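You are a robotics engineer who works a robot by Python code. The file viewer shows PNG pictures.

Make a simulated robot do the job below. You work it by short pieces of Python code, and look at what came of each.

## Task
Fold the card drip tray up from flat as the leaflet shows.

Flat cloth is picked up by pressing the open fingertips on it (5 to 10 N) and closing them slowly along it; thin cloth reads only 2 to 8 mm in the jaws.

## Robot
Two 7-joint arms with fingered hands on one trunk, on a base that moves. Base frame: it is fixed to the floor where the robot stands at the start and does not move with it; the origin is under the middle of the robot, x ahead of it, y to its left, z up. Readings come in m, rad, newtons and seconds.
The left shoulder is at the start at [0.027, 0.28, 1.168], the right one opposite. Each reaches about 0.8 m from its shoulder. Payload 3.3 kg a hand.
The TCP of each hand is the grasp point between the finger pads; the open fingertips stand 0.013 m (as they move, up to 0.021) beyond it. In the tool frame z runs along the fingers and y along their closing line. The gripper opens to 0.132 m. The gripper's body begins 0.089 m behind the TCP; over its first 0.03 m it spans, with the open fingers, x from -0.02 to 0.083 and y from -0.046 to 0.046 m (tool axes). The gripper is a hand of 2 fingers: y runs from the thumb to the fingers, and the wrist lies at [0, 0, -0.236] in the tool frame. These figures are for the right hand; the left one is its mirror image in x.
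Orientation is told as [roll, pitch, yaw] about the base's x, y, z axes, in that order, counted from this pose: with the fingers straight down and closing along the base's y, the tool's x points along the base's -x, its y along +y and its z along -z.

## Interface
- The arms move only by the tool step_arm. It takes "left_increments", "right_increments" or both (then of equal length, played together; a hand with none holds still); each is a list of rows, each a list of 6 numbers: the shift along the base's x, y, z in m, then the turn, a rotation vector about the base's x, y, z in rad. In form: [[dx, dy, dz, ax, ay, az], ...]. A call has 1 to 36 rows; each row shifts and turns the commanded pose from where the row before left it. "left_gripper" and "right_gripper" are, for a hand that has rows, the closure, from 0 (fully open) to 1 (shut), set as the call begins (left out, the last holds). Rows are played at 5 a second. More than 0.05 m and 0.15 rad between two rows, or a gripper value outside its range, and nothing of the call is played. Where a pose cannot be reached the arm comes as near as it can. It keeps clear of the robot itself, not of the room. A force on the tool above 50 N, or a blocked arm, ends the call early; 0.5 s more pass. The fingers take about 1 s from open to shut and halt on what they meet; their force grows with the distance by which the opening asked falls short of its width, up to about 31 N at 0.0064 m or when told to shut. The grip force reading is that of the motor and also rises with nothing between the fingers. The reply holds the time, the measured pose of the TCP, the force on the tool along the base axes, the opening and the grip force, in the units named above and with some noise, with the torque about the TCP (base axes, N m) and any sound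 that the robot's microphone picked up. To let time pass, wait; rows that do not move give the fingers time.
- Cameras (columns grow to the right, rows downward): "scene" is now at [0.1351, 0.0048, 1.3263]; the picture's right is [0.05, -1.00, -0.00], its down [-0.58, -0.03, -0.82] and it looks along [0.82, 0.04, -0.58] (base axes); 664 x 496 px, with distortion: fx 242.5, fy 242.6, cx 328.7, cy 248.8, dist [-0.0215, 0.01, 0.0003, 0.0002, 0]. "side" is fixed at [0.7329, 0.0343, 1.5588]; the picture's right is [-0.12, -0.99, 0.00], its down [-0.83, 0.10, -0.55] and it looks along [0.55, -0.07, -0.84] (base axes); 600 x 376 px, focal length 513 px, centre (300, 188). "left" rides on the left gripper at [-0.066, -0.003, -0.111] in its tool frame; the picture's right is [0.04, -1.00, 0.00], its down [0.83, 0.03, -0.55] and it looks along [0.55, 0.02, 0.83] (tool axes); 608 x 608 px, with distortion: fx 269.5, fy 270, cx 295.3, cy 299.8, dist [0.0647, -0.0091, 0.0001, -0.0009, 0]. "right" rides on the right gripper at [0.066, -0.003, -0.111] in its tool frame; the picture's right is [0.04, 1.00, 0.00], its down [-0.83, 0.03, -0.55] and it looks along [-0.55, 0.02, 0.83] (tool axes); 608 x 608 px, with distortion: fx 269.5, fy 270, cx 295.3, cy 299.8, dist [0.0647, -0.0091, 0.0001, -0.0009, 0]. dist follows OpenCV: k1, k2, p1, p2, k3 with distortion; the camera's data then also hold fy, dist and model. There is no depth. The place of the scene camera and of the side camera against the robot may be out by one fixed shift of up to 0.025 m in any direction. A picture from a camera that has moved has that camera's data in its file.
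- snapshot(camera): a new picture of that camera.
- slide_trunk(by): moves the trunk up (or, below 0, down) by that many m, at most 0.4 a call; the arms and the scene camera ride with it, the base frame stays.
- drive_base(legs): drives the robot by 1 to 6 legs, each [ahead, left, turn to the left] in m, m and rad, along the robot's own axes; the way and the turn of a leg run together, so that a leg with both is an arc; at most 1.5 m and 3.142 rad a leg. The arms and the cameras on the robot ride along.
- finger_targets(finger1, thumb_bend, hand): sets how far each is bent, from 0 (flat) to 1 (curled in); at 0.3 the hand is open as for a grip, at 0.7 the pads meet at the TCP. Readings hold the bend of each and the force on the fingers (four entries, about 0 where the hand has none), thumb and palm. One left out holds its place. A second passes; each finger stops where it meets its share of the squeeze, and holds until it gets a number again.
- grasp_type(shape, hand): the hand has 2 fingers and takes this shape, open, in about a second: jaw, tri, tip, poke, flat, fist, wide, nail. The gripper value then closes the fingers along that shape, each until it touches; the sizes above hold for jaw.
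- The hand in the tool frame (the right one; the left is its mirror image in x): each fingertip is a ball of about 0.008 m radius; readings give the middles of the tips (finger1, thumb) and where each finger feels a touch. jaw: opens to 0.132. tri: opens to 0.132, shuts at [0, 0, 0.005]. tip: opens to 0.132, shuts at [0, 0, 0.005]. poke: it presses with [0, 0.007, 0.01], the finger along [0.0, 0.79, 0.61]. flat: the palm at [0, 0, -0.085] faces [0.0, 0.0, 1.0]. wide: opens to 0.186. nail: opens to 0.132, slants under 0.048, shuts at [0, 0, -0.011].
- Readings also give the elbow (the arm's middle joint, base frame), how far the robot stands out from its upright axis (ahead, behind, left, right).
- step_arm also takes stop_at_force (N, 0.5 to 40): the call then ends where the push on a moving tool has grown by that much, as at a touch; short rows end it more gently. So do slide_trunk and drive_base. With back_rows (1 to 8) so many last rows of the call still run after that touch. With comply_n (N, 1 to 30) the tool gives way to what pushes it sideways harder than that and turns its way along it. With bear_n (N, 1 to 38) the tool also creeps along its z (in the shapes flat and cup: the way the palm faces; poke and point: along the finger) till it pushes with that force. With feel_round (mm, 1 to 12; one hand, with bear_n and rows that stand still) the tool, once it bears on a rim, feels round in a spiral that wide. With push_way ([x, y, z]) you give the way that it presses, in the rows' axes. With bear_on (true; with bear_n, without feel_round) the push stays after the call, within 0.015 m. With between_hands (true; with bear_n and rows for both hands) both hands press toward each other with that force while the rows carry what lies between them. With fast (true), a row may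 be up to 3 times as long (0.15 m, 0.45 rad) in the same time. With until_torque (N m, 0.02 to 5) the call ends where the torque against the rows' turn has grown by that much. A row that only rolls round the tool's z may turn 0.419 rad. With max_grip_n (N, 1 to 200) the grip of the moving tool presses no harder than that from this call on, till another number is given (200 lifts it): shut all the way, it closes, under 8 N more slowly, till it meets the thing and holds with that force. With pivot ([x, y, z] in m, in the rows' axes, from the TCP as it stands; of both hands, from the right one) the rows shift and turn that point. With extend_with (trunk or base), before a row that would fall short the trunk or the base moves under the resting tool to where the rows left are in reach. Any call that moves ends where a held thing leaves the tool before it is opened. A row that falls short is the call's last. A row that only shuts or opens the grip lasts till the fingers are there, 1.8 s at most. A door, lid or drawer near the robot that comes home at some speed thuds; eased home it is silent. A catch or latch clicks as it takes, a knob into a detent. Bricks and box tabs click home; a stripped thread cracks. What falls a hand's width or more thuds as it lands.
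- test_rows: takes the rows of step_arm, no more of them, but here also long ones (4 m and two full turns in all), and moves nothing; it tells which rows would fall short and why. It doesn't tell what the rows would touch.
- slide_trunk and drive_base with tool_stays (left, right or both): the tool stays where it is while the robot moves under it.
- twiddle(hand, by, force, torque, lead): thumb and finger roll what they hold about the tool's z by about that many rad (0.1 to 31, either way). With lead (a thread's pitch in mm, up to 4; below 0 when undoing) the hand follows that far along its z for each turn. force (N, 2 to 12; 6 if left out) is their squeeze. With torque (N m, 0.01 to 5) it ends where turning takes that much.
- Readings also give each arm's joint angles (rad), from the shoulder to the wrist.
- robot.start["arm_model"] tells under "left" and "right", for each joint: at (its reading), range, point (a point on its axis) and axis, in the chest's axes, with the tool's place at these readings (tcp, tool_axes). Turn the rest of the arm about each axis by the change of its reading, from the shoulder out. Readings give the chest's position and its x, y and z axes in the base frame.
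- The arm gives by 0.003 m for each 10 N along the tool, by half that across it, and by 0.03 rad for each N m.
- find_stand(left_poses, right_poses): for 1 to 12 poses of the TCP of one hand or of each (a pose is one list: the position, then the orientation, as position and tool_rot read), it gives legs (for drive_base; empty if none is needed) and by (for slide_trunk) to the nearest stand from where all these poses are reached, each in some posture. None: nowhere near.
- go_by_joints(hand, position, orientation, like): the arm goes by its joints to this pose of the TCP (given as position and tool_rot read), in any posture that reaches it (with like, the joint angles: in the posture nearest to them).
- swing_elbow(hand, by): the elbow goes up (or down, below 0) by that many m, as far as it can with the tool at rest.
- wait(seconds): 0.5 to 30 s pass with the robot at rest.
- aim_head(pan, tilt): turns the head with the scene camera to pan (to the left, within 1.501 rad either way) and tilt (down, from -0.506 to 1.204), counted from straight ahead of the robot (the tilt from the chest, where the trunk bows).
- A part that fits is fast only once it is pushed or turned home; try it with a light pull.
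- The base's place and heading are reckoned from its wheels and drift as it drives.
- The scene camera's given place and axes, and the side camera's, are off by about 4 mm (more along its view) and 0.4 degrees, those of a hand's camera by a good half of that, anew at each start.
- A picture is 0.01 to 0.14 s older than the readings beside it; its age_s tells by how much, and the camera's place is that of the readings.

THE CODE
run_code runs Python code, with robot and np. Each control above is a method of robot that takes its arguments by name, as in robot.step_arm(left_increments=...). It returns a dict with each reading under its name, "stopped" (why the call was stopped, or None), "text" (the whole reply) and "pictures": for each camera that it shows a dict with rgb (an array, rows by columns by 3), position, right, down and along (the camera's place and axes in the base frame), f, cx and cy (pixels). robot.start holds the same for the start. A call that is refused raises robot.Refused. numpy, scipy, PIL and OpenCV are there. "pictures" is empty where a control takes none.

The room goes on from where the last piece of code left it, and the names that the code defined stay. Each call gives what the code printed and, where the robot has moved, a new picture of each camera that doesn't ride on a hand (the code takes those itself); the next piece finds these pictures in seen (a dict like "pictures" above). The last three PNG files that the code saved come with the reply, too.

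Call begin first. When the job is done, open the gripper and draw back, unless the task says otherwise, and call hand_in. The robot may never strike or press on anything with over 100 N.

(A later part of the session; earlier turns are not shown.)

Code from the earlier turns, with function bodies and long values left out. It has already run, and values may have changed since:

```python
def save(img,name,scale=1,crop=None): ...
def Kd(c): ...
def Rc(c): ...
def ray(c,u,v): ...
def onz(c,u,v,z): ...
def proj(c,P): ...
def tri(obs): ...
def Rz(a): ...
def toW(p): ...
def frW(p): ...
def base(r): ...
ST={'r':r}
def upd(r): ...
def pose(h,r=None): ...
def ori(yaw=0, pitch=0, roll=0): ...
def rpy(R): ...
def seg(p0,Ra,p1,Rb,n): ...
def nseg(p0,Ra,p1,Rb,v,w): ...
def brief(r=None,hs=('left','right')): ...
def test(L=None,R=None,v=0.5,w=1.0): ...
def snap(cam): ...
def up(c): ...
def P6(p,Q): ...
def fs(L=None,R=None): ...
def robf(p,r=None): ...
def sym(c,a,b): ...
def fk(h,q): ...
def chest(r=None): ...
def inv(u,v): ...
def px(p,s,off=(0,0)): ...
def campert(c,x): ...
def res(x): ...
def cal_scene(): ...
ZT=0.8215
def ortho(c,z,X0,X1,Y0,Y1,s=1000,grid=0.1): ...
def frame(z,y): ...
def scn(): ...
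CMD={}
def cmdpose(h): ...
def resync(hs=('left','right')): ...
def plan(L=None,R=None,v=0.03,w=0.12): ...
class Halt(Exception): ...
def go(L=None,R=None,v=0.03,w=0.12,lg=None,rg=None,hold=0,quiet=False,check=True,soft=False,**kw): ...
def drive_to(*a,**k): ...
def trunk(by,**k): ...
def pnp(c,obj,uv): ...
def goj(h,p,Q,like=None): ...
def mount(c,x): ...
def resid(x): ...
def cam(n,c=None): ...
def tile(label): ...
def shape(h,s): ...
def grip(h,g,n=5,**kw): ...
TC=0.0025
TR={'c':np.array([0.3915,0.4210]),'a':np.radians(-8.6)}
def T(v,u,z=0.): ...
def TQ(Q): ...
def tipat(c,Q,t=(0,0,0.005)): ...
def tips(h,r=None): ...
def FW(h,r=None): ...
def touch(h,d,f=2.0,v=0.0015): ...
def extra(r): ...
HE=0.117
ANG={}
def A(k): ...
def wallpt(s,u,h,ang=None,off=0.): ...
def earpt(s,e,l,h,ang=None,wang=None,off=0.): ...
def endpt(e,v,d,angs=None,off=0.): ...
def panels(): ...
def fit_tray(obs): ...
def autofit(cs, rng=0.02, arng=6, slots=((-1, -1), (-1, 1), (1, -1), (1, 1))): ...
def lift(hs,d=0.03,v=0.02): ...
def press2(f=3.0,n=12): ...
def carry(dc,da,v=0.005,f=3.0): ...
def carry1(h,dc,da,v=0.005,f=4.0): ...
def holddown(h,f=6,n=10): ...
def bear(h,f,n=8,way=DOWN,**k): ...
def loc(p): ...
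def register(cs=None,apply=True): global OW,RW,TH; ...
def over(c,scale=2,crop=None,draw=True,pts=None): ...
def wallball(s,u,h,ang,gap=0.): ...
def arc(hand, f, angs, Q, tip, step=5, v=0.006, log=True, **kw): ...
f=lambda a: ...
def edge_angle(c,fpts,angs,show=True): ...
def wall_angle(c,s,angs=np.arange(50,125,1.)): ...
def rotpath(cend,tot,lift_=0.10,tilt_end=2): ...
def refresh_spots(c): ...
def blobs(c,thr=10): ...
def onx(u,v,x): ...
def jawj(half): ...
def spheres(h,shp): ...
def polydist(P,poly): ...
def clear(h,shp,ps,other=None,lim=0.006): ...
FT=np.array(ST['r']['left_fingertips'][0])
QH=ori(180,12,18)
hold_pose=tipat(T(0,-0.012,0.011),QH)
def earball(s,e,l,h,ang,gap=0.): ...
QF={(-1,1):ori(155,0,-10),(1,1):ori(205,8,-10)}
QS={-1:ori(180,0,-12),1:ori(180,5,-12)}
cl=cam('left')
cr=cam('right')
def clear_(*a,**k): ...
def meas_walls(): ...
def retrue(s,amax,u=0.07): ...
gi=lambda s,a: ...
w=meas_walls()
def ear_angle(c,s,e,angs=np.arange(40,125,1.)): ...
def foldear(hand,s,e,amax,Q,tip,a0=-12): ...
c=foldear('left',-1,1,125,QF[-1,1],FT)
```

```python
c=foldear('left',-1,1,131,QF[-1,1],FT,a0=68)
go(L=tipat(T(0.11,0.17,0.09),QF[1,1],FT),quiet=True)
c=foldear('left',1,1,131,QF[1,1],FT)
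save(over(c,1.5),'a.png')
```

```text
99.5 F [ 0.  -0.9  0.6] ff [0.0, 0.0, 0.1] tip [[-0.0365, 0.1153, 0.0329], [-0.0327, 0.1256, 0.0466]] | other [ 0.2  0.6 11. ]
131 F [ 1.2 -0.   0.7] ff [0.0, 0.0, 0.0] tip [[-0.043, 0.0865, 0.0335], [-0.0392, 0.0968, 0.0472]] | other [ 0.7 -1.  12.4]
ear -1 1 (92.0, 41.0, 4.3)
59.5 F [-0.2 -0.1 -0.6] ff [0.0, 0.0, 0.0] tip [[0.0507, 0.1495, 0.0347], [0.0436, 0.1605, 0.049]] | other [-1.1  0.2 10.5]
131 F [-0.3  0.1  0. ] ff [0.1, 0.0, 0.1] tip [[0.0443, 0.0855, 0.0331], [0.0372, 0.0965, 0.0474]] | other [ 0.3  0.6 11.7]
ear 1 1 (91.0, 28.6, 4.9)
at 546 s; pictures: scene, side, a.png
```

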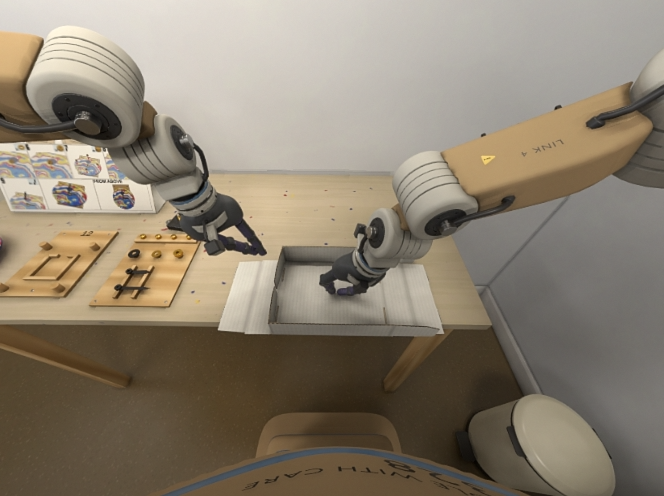

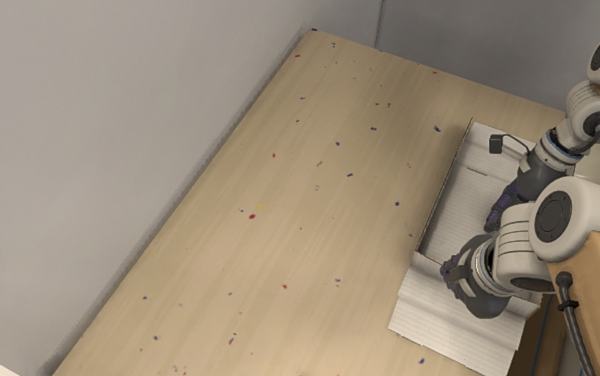

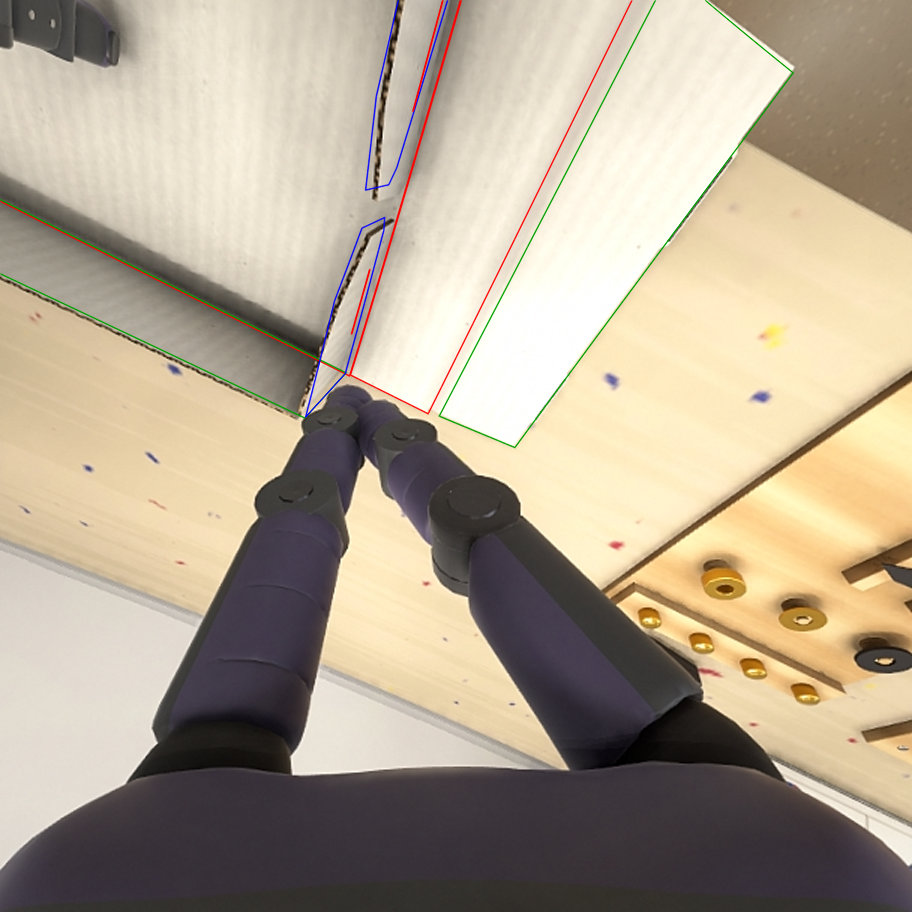

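```python
ANG['E',-1,1]=89;ANG['E',1,1]=89
def unhold(h,d=0.10):
    resync((h,)); go(**{h[0].upper():(cmdpose(h)[0]+[0,0,d],None)},v=0.02,quiet=True,hold=1); resync((h,))
unhold('right')
QFr={-1:ori(-15,0,10),1:ori(15,8,10)}
go(R=[(T(0,-0.2,0.14),ori(90,5,10)),(T(-0.03,-0.2,0.13),QFr[-1])],L=[(T(0,0.2,0.14),ori(90,5,-10)),(T(0,0.1,0.13),ori(0,12,-18))],w=0.14,quiet=True)
shape('right','flat'); FTr=np.array(ST['r']['right_fingertips'][0]); print(FTr)
shape('left','jaw'); grip('left',0.98,12)
QHl=ori(0,12,-18); hold_l=tipat(T(0,0.012,0.011),QHl); print(clear_('left','shut',hold_l,lim=0.02))
go(L=[tipat(T(0,0.02,0.10),QHl),tipat(T(0,0.012,0.018),QHl)],v=0.02,quiet=True)
holddown('left',10,10)
cl=cam('left');cr=cam('right'); autofit([cl,cr],0.004,1.5,slots=((-1,-1),(1,-1)))
save(np.hstack([over(cl,1.3),over(cr,1.3)]),'a.png')
```

```text
[0.0002 0.0312 0.0168]
{'f1-base': 8.3, 'f2-base': 4.3, 'ftip-base': -2.3, 't2-base': 14.9, 'ttip-base': 3.3, 'ftip-table': 0.2}
 l p[0.0593 0.3604 0.8371] z[ 0.22 -0.31 -0.93] y[-0.    0.95 -0.32] F[-0.9  1.8 13.3] op0.0007 gf0.1 ff[13.2, 0.0, 0.0, 0.0] el[-0.02  0.63  1.21]
 t 569.5 stopped None {'left_touch': [[0.006, 0.0042, 0.0127], None]}
tray [0.0586 0.3454] -0.09 score 1805
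at 570 s; pictures: scene, side, a.png
```

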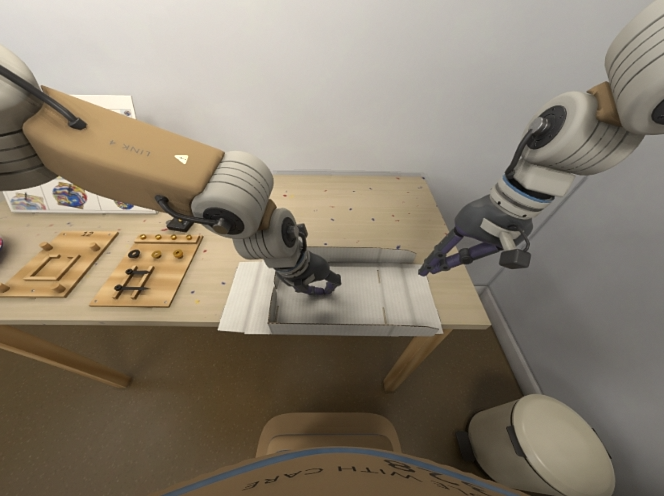

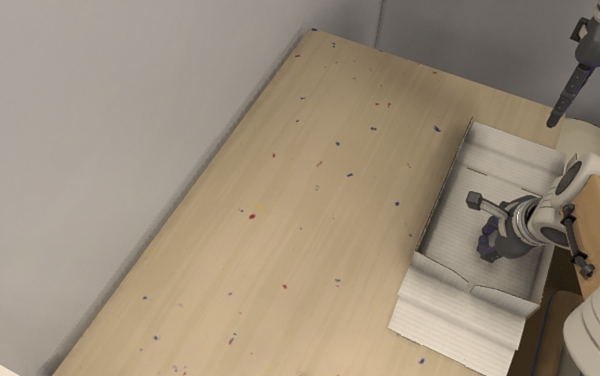

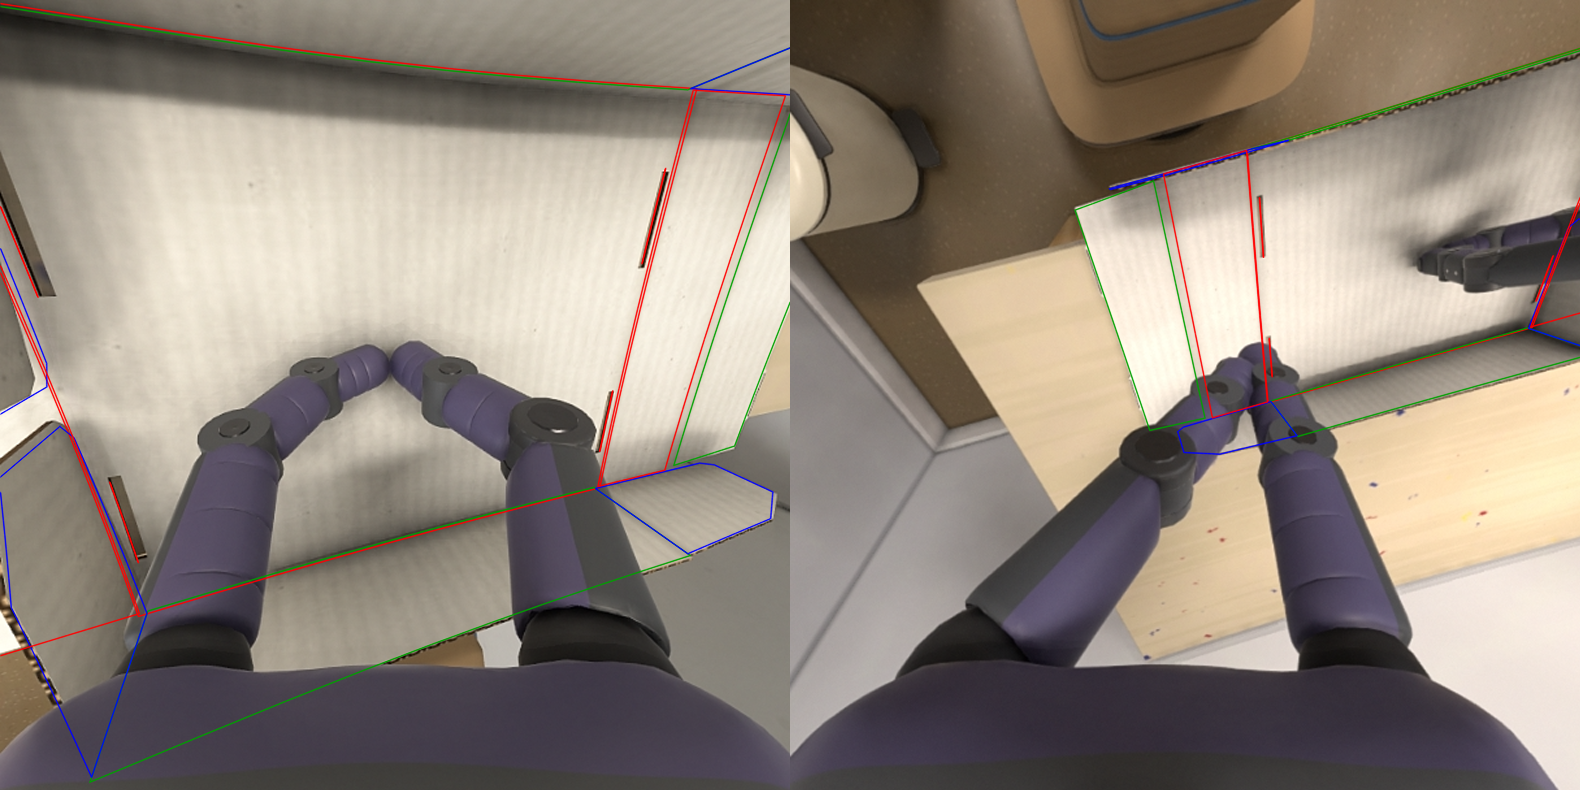

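```python
c=foldear('right',-1,-1,130,QFr[-1],FTr)
go(R=tipat(T(0.11,-0.17,0.09),QFr[1],FTr),quiet=True)
c=foldear('right',1,-1,130,QFr[1],FTr)
go(R=tipat(T(0.03,-0.16,0.11),QFr[1],FTr),quiet=True,hold=2)
c=cam('right'); print(ear_angle(c,-1,-1),ear_angle(c,1,-1),wall_angle(c,-1),wall_angle(c,1))
save(np.hstack([over(cam('left'),1.3,draw=False),over(c,1.3,draw=False)]),'a.png')
```

```text
!! off right [-0.0046  0.0013 -0.0014] 0.005
59.0 F [-0.6  0.4 -0.4] ff [0.0, 0.0, 0.1] tip [[-0.0536, -0.1492, 0.0365], [-0.0561, -0.1609, 0.0497]] | other [-0.5 -3.   9.7]
130 F [-0.5 -0.1  0.5] ff [0.0, 0.0, 0.0] tip [[-0.0455, -0.085, 0.0359], [-0.048, -0.0967, 0.0491]] | other [ 0.6 -0.6 10.1]
ear -1 -1 (90.0, 30.0, 2.8)
  !! off right [-0.0038 -0.0008 -0.0026] 0.01
59.0 F [0.1 0.1 0.8] ff [0.0, 0.0, 0.1] tip [[0.0476, -0.1477, 0.0342], [0.048, -0.1593, 0.0477]] | other [ 0.8  0.3 10.7]
130 F [-0.5 -1.2 -0.6] ff [0.0, 0.0, 0.1] tip [[0.0405, -0.0845, 0.0349], [0.0409, -0.0961, 0.0484]] | other [0.4 0.4 9.7]
  !! off right [-0.0044 -0.0004 -0.0023] 0.01
ear 1 -1 (87.0, 24.1, 5.8)
  !! off right [-0.0062  0.0004 -0.0034] 0.009
(90.0, 27.8, 2.8) (87.0, 22.1, 5.0) (91.0, 5.5, 0.3) (88.0, 22.9, 3.5)
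at 596 s; pictures: scene, side, a.png
```

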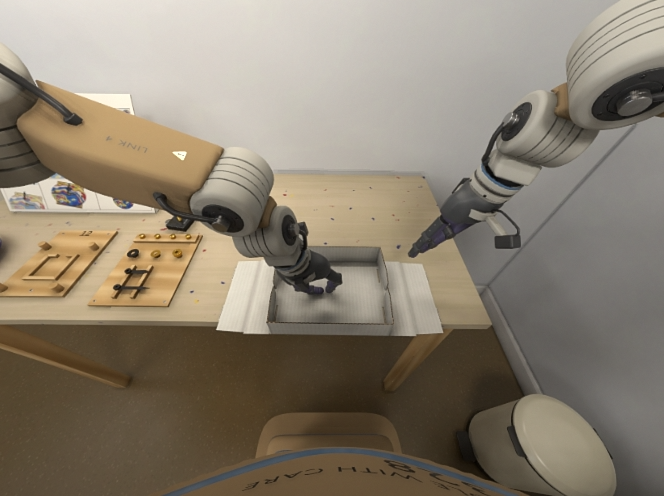

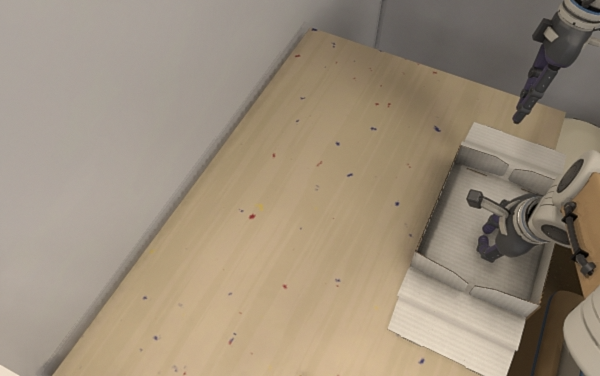

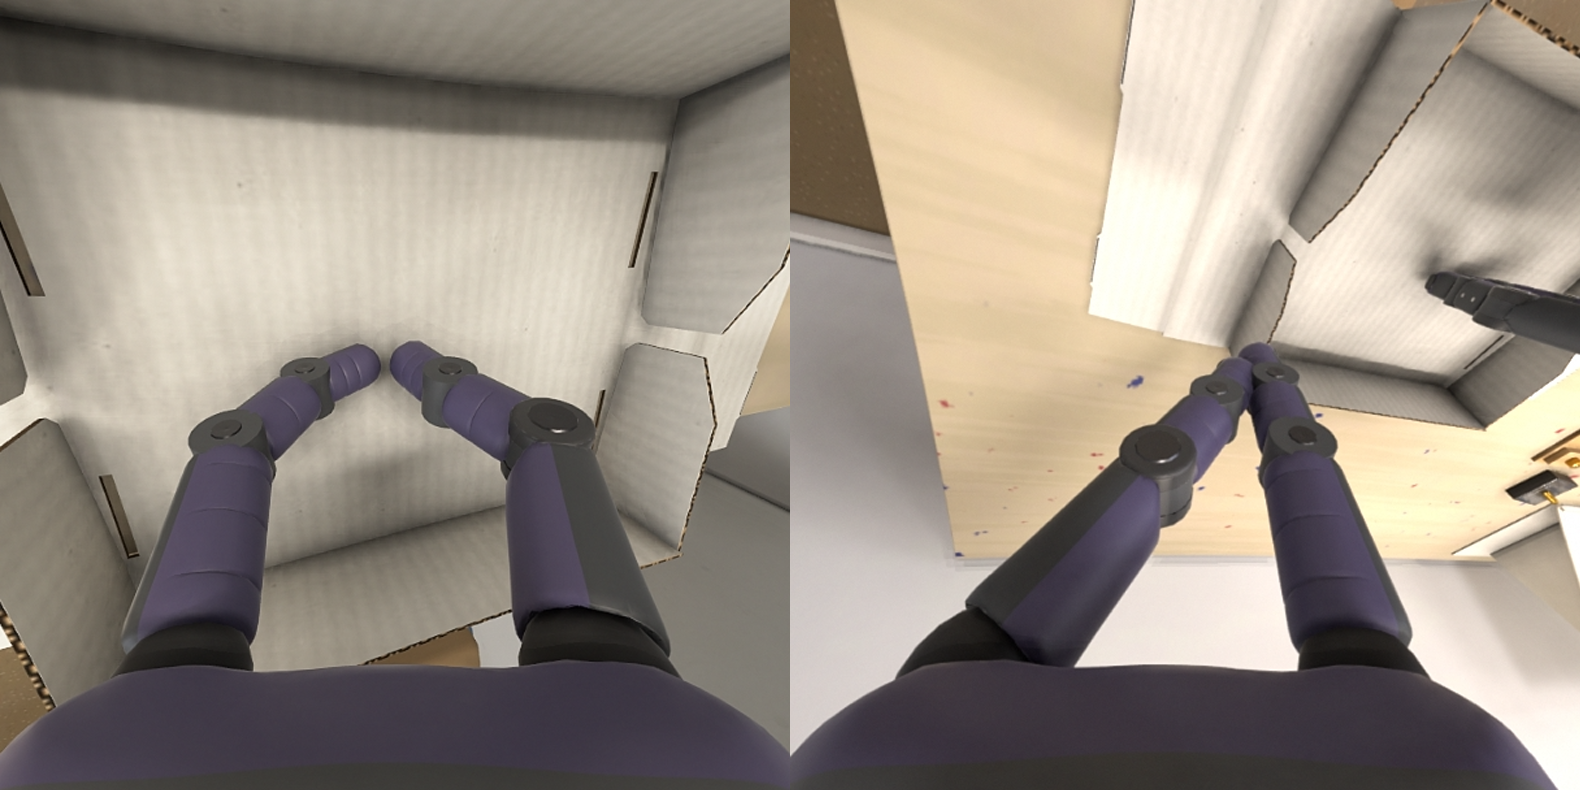

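```python
def resync(hs=('left','right')):
    acc={h:[] for h in hs}
    for i in range(2):
        r=upd(robot.wait(seconds=0.5))
        for h in hs: acc[h].append(pose(h))
    for h in hs: CMD[h]=(np.mean([a[0] for a in acc[h]],0),acc[h][-1][1])
    return r
unhold('left',0.012)
Q0=ori(0,0,-16)
go(L=tipat(T(-0.05,-0.002,0.022),Q0),v=0.01,quiet=True)
go(L=tipat(T(-0.082-0.012,-0.002,0.022),Q0),v=0.004,quiet=True,hold=1)
TR['c']=TR['c']+[-0.011,0]
go(L=[tipat(T(-0.04,0.0,0.025),Q0),tipat(T(0,0.012,0.018),QHl)],v=0.01,quiet=True)
holddown('left',10,10)
resync(('right',)); shape('right','poke'); PKr=np.array(ST['r']['right_fingertips'][1])
QE=ori(-30,0,25); QE=Rz(np.radians(-35))@ori(0,0,24)
go(R=tipat(T(-0.10,-0.25,0.07),QE,PKr),quiet=True,hold=2)
cl=cam('left');cr=cam('right'); autofit([cl,cam('scene')],0.006,3)
print('table edge'); save(np.hstack([over(cl,1.3),over(cr,1.3,pts=[[-0.010,y,ZT] for y in np.arange(0.04,0.2,0.02)])]),'a.png')
```

```text
!! off left [ 0.0014  0.0022 -0.0045] 0.007
 l p[0.0454 0.3601 0.8371] z[ 0.21 -0.3  -0.93] y[ 0.    0.95 -0.31] F[ 0.1  2.1 12.4] op0.0022 gf0.0 ff[12.5, 0.0, 0.1, 0.0] el[-0.02  0.63  1.22]
 t 607.7 stopped None {'left_touch': [[0.0043, 0.0049, 0.0131], None]}
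Traceback (most recent call last):
  File "code83", line 18, in <module>
    go(R=tipat(T(-0.10,-0.25,0.07),QE,PKr),quiet=True,hold=2)
    ~~^^^^^^^^^^^^^^^^^^^^^^^^^^^^^^^^^^^^^^^^^^^^^^^^^^^^^^^
  File "code28", line 28, in go
    if 'every row is in reach' not in t['text']: raise Halt('TEST: '+t['text'])
                                                 ^^^^^^^^^^^^^^^^^^^^^^^^^^^^^^
Halt: TEST: right hand would fall short: row 7, 8 (row 7: joint 4 at its end (1 is at the shoulder); short by 0.013 m and 0.07 rad; the last pose is in reach with the trunk moved by 0.1 m; with extend_with the robot looks for a place from which the rows are in reach)
right fingertips at the last pose, as now bent (base frame): [[1.23, -0.554, 0.926], [1.227, -0.546, 0.892]]
at 610 s; pictures: scene, side
```

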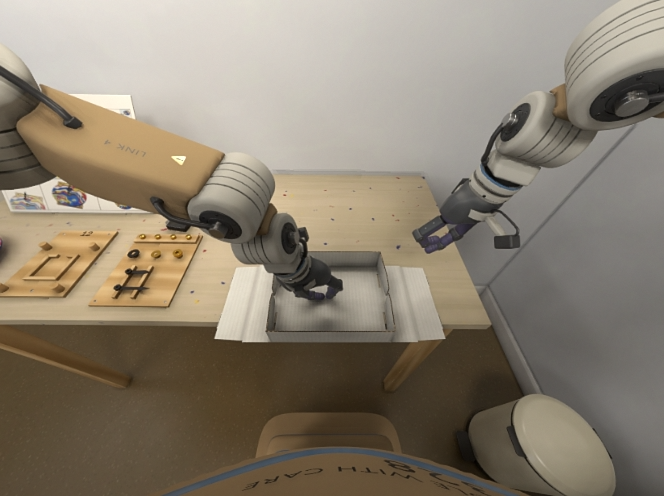

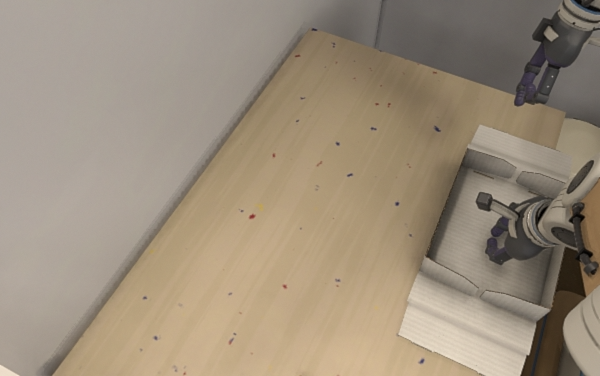

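```python
unhold('left',0.08)
drive_to(-0.385,0.345,0.); register()
QHl=ori(0,17,-18)
S=cam('scene'); autofit([S],0.008,3)
go(L=[tipat(T(0,0.012,0.085),QHl),tipat(T(0,0.012,0.018),QHl)],v=0.02,quiet=True)
holddown('left',10,10)
QE=Rz(np.radians(-20))@ori(0,0,22)
go(R=tipat(T(-0.085,-0.255,0.06),QE,PKr),quiet=True,hold=2)
cl=cam('left');cr=cam('right'); autofit([cl,cam('scene')],0.004,1.5)
save(np.hstack([over(cl,1.3),over(cr,1.3,pts=[[-0.010,y,ZT] for y in np.arange(0.04,0.2,0.02)])]),'a.png')
```

```text
base (array([-0.3843,  0.3489]), np.float64(0.006744809020510334)) None
register n 9 shift [-0.      0.0001] deg 0.02 rms 0.0016
tray [0.0471 0.347 ] 0.04 score 423
 l p[0.0451 0.3606 0.8364] z[ 0.3  -0.3  -0.91] y[ 0.    0.95 -0.32] F[-0.3  1.7 13.2] op0.002 gf0.0 ff[13.1, 0.1, 0.0, 0.0] el[-0.07  0.63  1.21]
 t 621.0 stopped None {'left_touch': [[0.0046, 0.0046, 0.0127], None]}
  !! off right [-0.0005 -0.0027  0.0043] 0.002
tray [0.0446 0.347 ] -0.0 score 1347
at 623 s; pictures: scene, side, a.png
```

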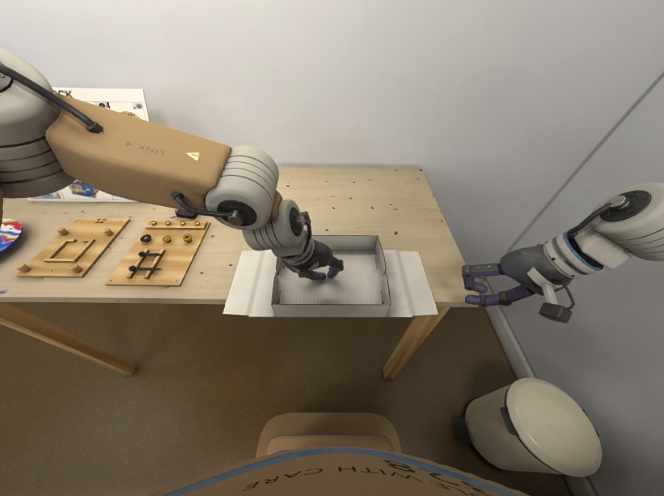

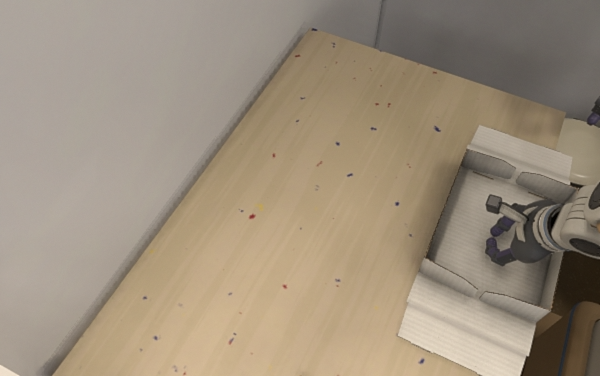

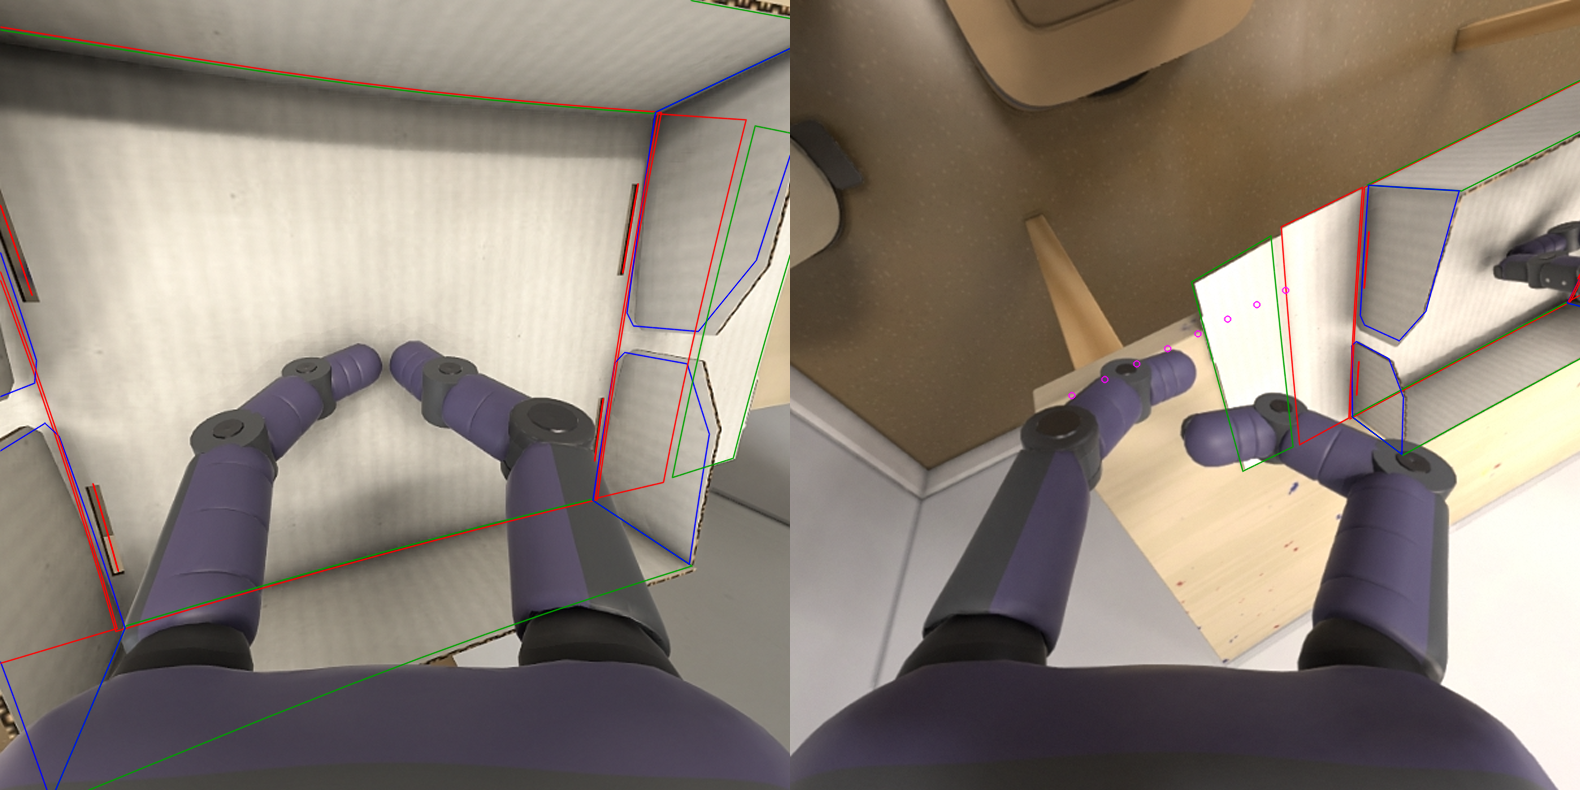

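```python
resync(('right',))
def endball(e,v,r,ang,off=TC/2+0.008):
    a=np.radians(ang); return T(v,e*(HE+r*np.cos(a)+off*np.sin(a)),TC/2+r*np.sin(a)-off*np.cos(a))
go(R=[tipat(T(-0.080,-0.250,0.03),QE,PKr),tipat(T(-0.078,-0.250,-0.016),QE,PKr)],v=0.01,quiet=True,stop_at_force=5)
go(R=[tipat(T(-0.075,-0.212,-0.016),QE,PKr)],v=0.008,quiet=True,hold=1,stop_at_force=5); print(loc(tips('right')))
vv=lambda a:np.interp(a,[18,55],[-0.075,-0.005])
QEf=lambda a:Rz(np.radians(np.interp(a,[18,55],[-20,0])))@ori(0,0,22)
ge=lambda a:endball(-1,vv(a),0.094,a)
arc('right',ge,[-4,8,20,45],QEf,PKr,step=4,stop_at_force=8)
ANG['O',-1]=35;ANG['T',-1]=10;ANG['I',-1]=10
save(np.hstack([over(cam('left'),1.3,draw=False),over(cam('right'),1.3)]),'a.png')
```

```text
!! off right [ 0.0008  0.0023 -0.0032] 0.005
[[-0.0779 -0.2187  0.0194]
 [-0.0769 -0.2138 -0.0205]]
8 F [1.7 0.7 0.2] ff [0.0, 0.3, 0.0] tip [[-0.0779, -0.2181, 0.0409], [-0.0779, -0.2142, 0.0025]] | other [1.1 1.3 9. ]
  !! off right [ 0.0005  0.0022 -0.0045] 0.002
20 F [-1.1 -0.2 -0.6] ff [0.0, 0.8, 0.0] tip [[-0.073, -0.2151, 0.0586], [-0.0718, -0.2112, 0.0198]] | other [1.  2.8 9.9]
45 F [-0.9  0.  -0.5] ff [0.1, 1.1, 0.0] tip [[-0.0251, -0.1975, 0.097], [-0.0247, -0.1933, 0.0582]] | other [ 1.3  2.9 10.2]
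at 637 s; pictures: scene, side, a.png
```

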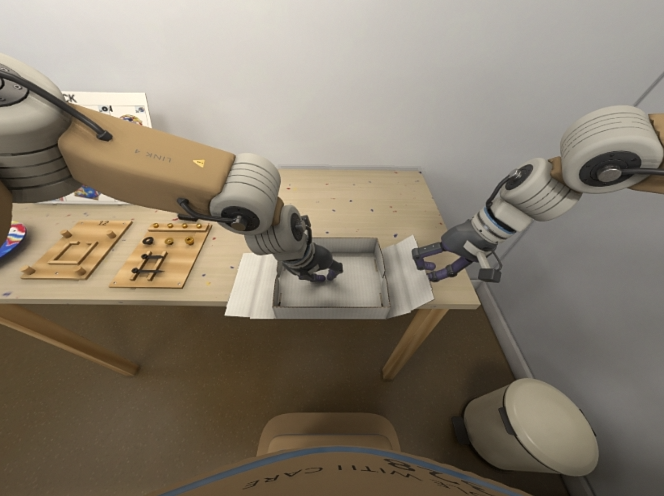

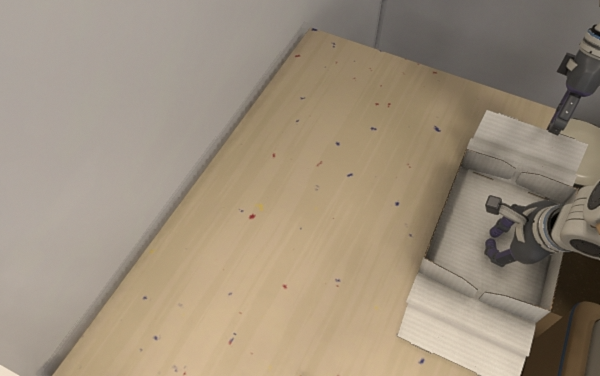

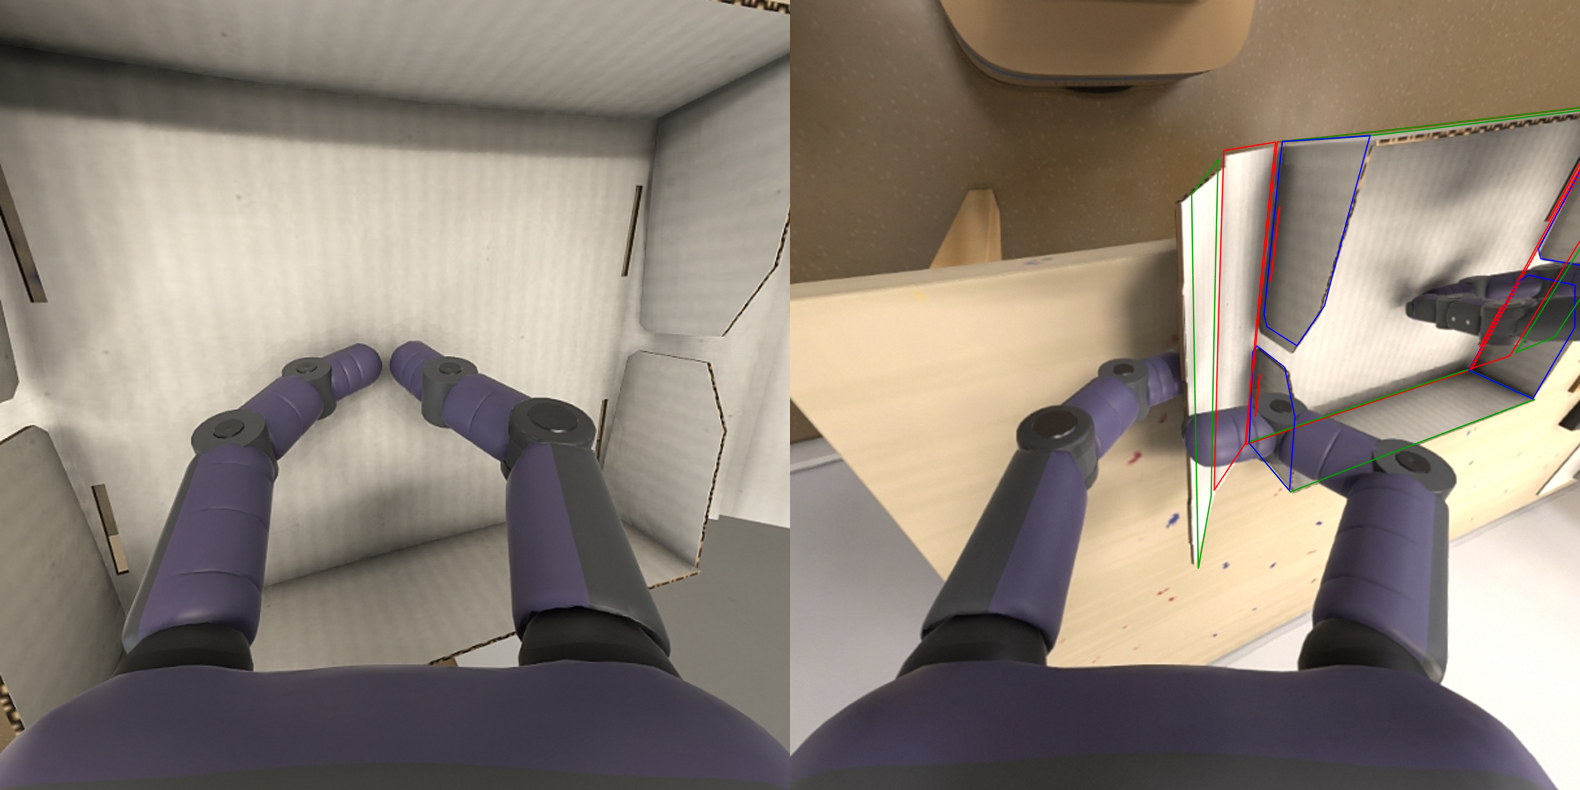

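```python
def adj(h,k=1.0):
    p,Q=pose(h); CMD[h]=(CMD[h][0]+k*(p-CMD[h][0]),CMD[h][1])
adj('right',0.9)
arc('right',ge,[45,70,85,92,98,104],QEf,PKr,step=4,stop_at_force=8)
ANG['O',-1]=90;ANG['T',-1]=10;ANG['I',-1]=10
save(np.hstack([over(cam('left'),1.3),over(cam('right'),1.3)]),'a.png'); save(over(cam('scene'),5,(250,200,480,340)),'b.png')
```

```text
70 F [ 0.1 -0.  -1.5] ff [0.0, 0.7, 0.0] tip [[-0.0032, -0.1661, 0.123], [-0.0037, -0.1625, 0.0851]] | other [ 0.3  2.1 10.4]
85 F [-0.4 -0.4 -0.3] ff [0.0, 0.6, 0.0] tip [[-0.0037, -0.144, 0.1306], [-0.0041, -0.1398, 0.0921]] | other [1.1 2.5 8.7]
92 F [-0.3 -0.7  0. ] ff [0.1, 0.6, 0.1] tip [[-0.0034, -0.1309, 0.1311], [-0.0037, -0.1268, 0.0926]] | other [-0.8  1.9 11.8]
98 F [-1.5 -0.9 -1.2] ff [0.0, 0.6, 0.1] tip [[-0.003, -0.1217, 0.1319], [-0.0034, -0.1176, 0.0934]] | other [ 1.7 -0.1  9.6]
104 F [ 0.3 -0.3  0.9] ff [0.0, 1.2, 0.0] tip [[-0.0044, -0.1123, 0.1321], [-0.0047, -0.1081, 0.0936]] | other [0.5 1.1 9. ]
at 646 s; pictures: scene, side, a.png, b.png
```

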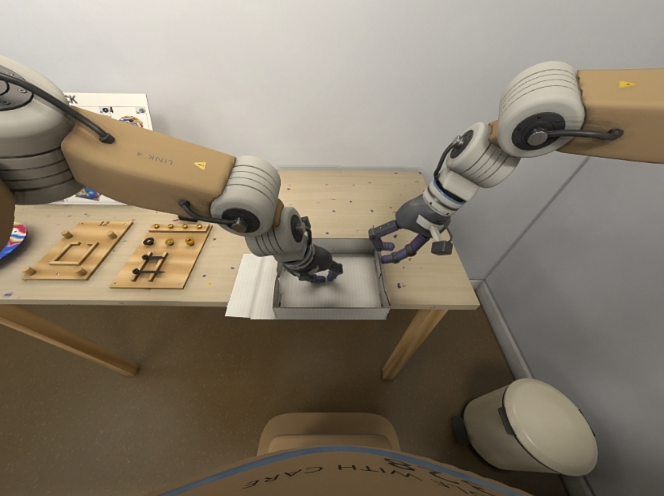

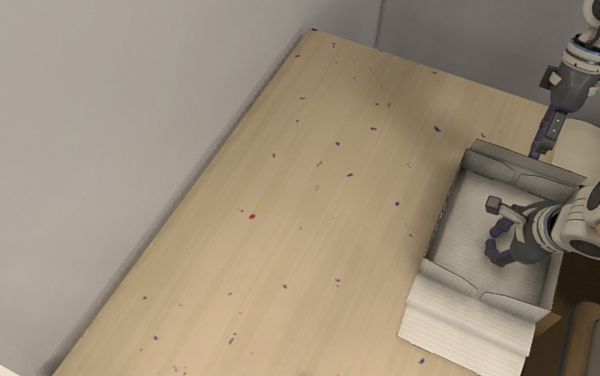

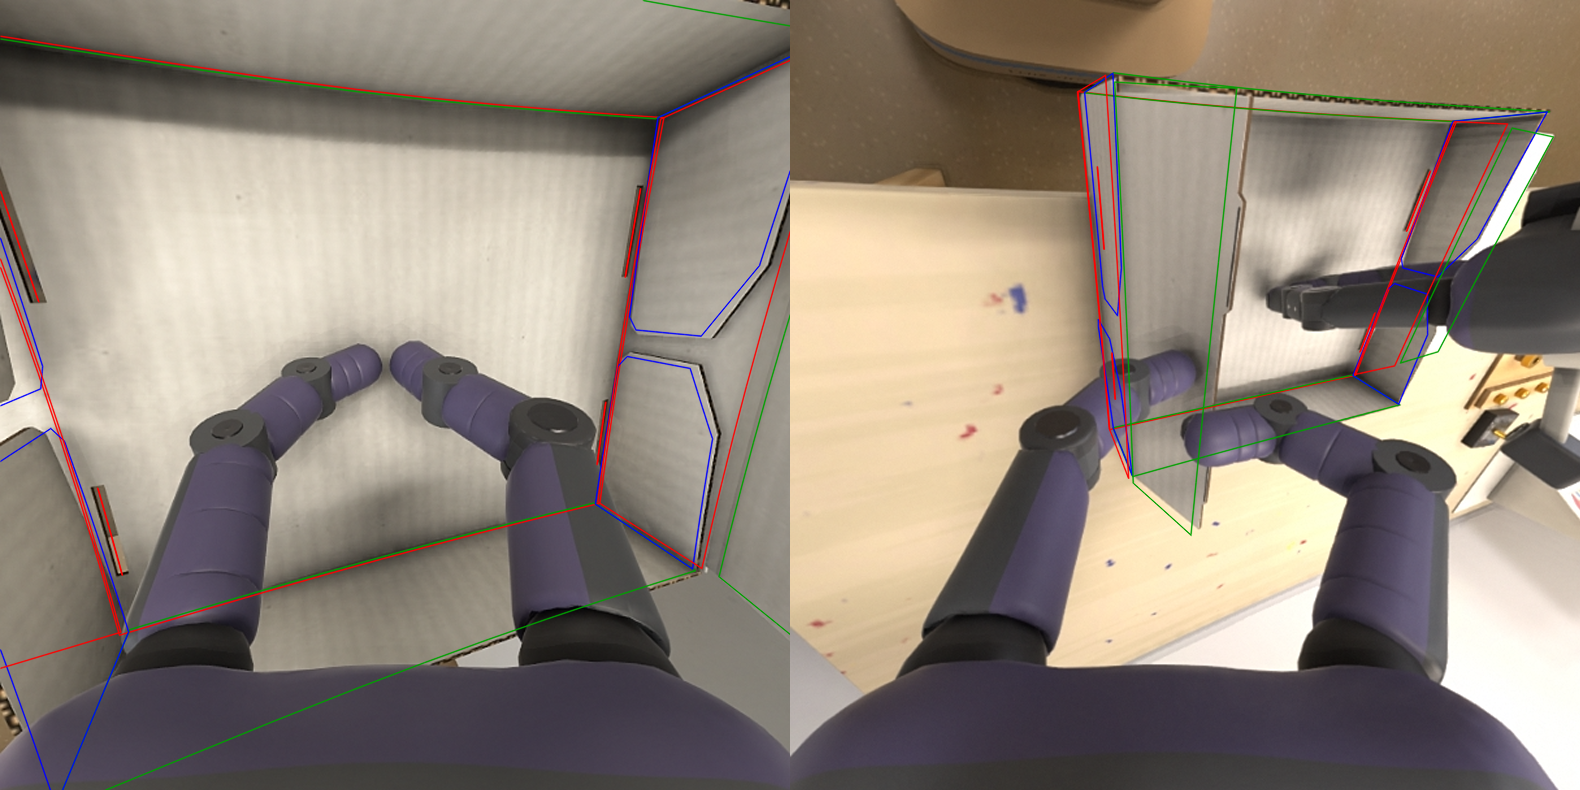

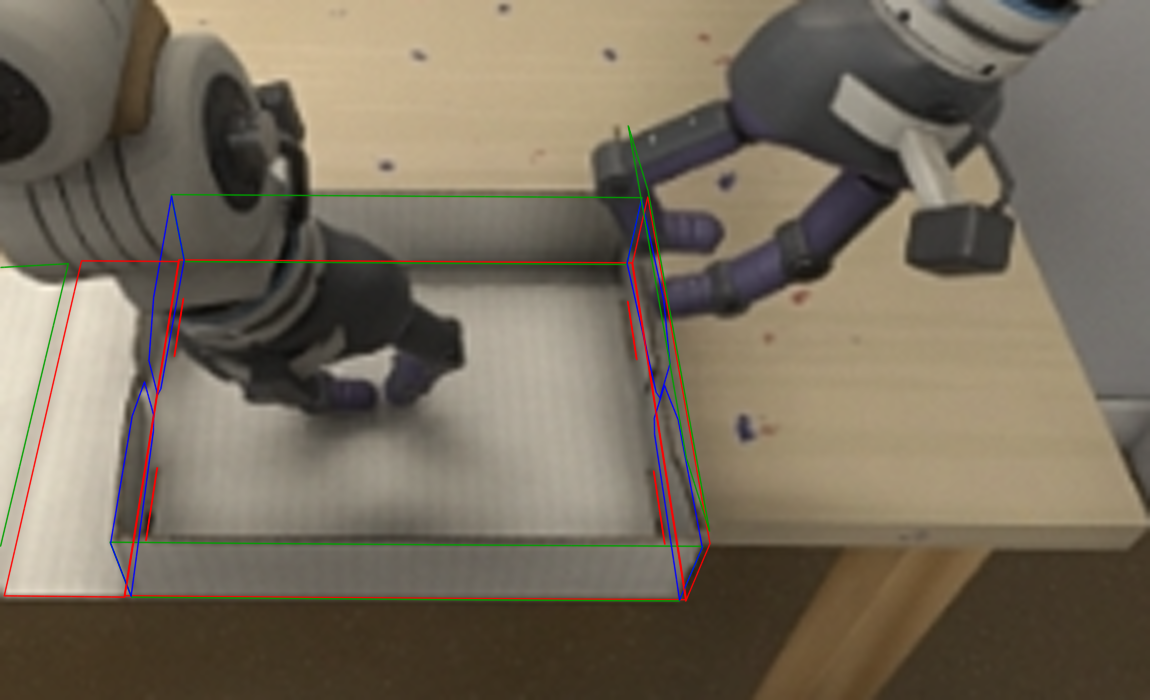

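```python
arc('right',ge,[104,90,80,70,60,50],QEf,PKr,step=5,v=0.01)
ANG['O',-1]=60;ANG['T',-1]=2;ANG['I',-1]=2
save(over(cam('scene'),5,(250,200,480,340)),'b.png')
go(R=[tipat(ge(45)+[0,-0.02,0.02],QEf(60),PKr),(T(0,-0.22,0.16),ori(0,5,15))],quiet=True)
unhold('left',0.11)
go(R=[(T(0,-0.2,0.16),ori(90,10,15)),(T(0,-0.14,0.16),ori(180,17,14))],L=[(T(0,0.18,0.14),ori(90,10,-15)),(T(-0.04,0.25,0.12),ori(180,0,-22))],w=0.14,quiet=True)
shape('right','jaw'); grip('right',0.98,12); shape('left','poke')
for roll in (10,14,18):
    for u in (-0.012,0.0): print(roll,u,clear_('right','shut',tipat(T(0,u,0.011),ori(180,17,roll)),lim=0.03))
```

```text
90 F [ 0.1 -0.2 -0.2] ff [0.0, 0.4, 0.0] tip [[-0.0038, -0.1352, 0.1357], [-0.0042, -0.1306, 0.0959]] | other [1.4 0.4 9.9]
80 F [0.2 0.  0. ] ff [0.0, 0.4, 0.0] tip [[-0.0035, -0.152, 0.131], [-0.0038, -0.147, 0.0917]] | other [1.1 1.4 9.9]
70 F [ 0.2  0.2 -0.8] ff [0.0, 0.1, 0.0] tip [[-0.0021, -0.1655, 0.1249], [-0.0028, -0.1614, 0.0865]] | other [-1.3  1.1 10.9]
60 F [ 0.7  0.8 -0.5] ff [0.0, 0.0, 0.0] tip [[-0.0026, -0.1821, 0.1153], [-0.0033, -0.178, 0.0769]] | other [-1.   0.4  8.2]
50 F [0.3 0.3 0.2] ff [0.1, 0.0, 0.0] tip [[-0.0134, -0.1933, 0.1052], [-0.0139, -0.1891, 0.0668]] | other [-0.3  1.1 10.9]
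  !! off left [-0.0006  0.0001 -0.006 ] 0.006
10 -0.012 {'f1-base': 11.5, 'f2-base': 6.8, 'ftip-base': -1.1, 't1-base': 19.3, 't2-base': 12.7, 'ttip-base': 2.1, 'ftip-table': 1.4}
10 0.0 {'f1-base': 11.5, 'f2-base': 6.8, 'ftip-base': -1.1, 't1-base': 19.3, 't2-base': 12.7, 'ttip-base': 2.1, 'ftip-table': 1.4}
14 -0.012 {'f1-base': 9.7, 'f2-base': 5.5, 'ftip-base': -1.7, 't1-base': 20.6, 't2-base': 13.7, 'ttip-base': 2.7, 'ftip-table': 0.8}
14 0.0 {'f1-base': 9.7, 'f2-base': 5.5, 'ftip-base': -1.7, 't1-base': 20.6, 't2-base': 13.7, 'ttip-base': 2.7, 'ftip-table': 0.8}
18 -0.012 {'f0-base': 29.9, 'f1-base': 7.9, 'f2-base': 4.1, 'ftip-base': -2.3, 't1-base': 21.8, 't2-base': 14.7, 'ttip-base': 3.3, 'ftip-table': 0.2}
18 0.0 {'f0-base': 29.9, 'f1-base': 7.9, 'f2-base': 4.1, 'ftip-base': -2.3, 't1-base': 21.8, 't2-base': 14.7, 'ttip-base': 3.3, 'ftip-table': 0.2}
at 673 s; pictures: scene, side, b.png
```

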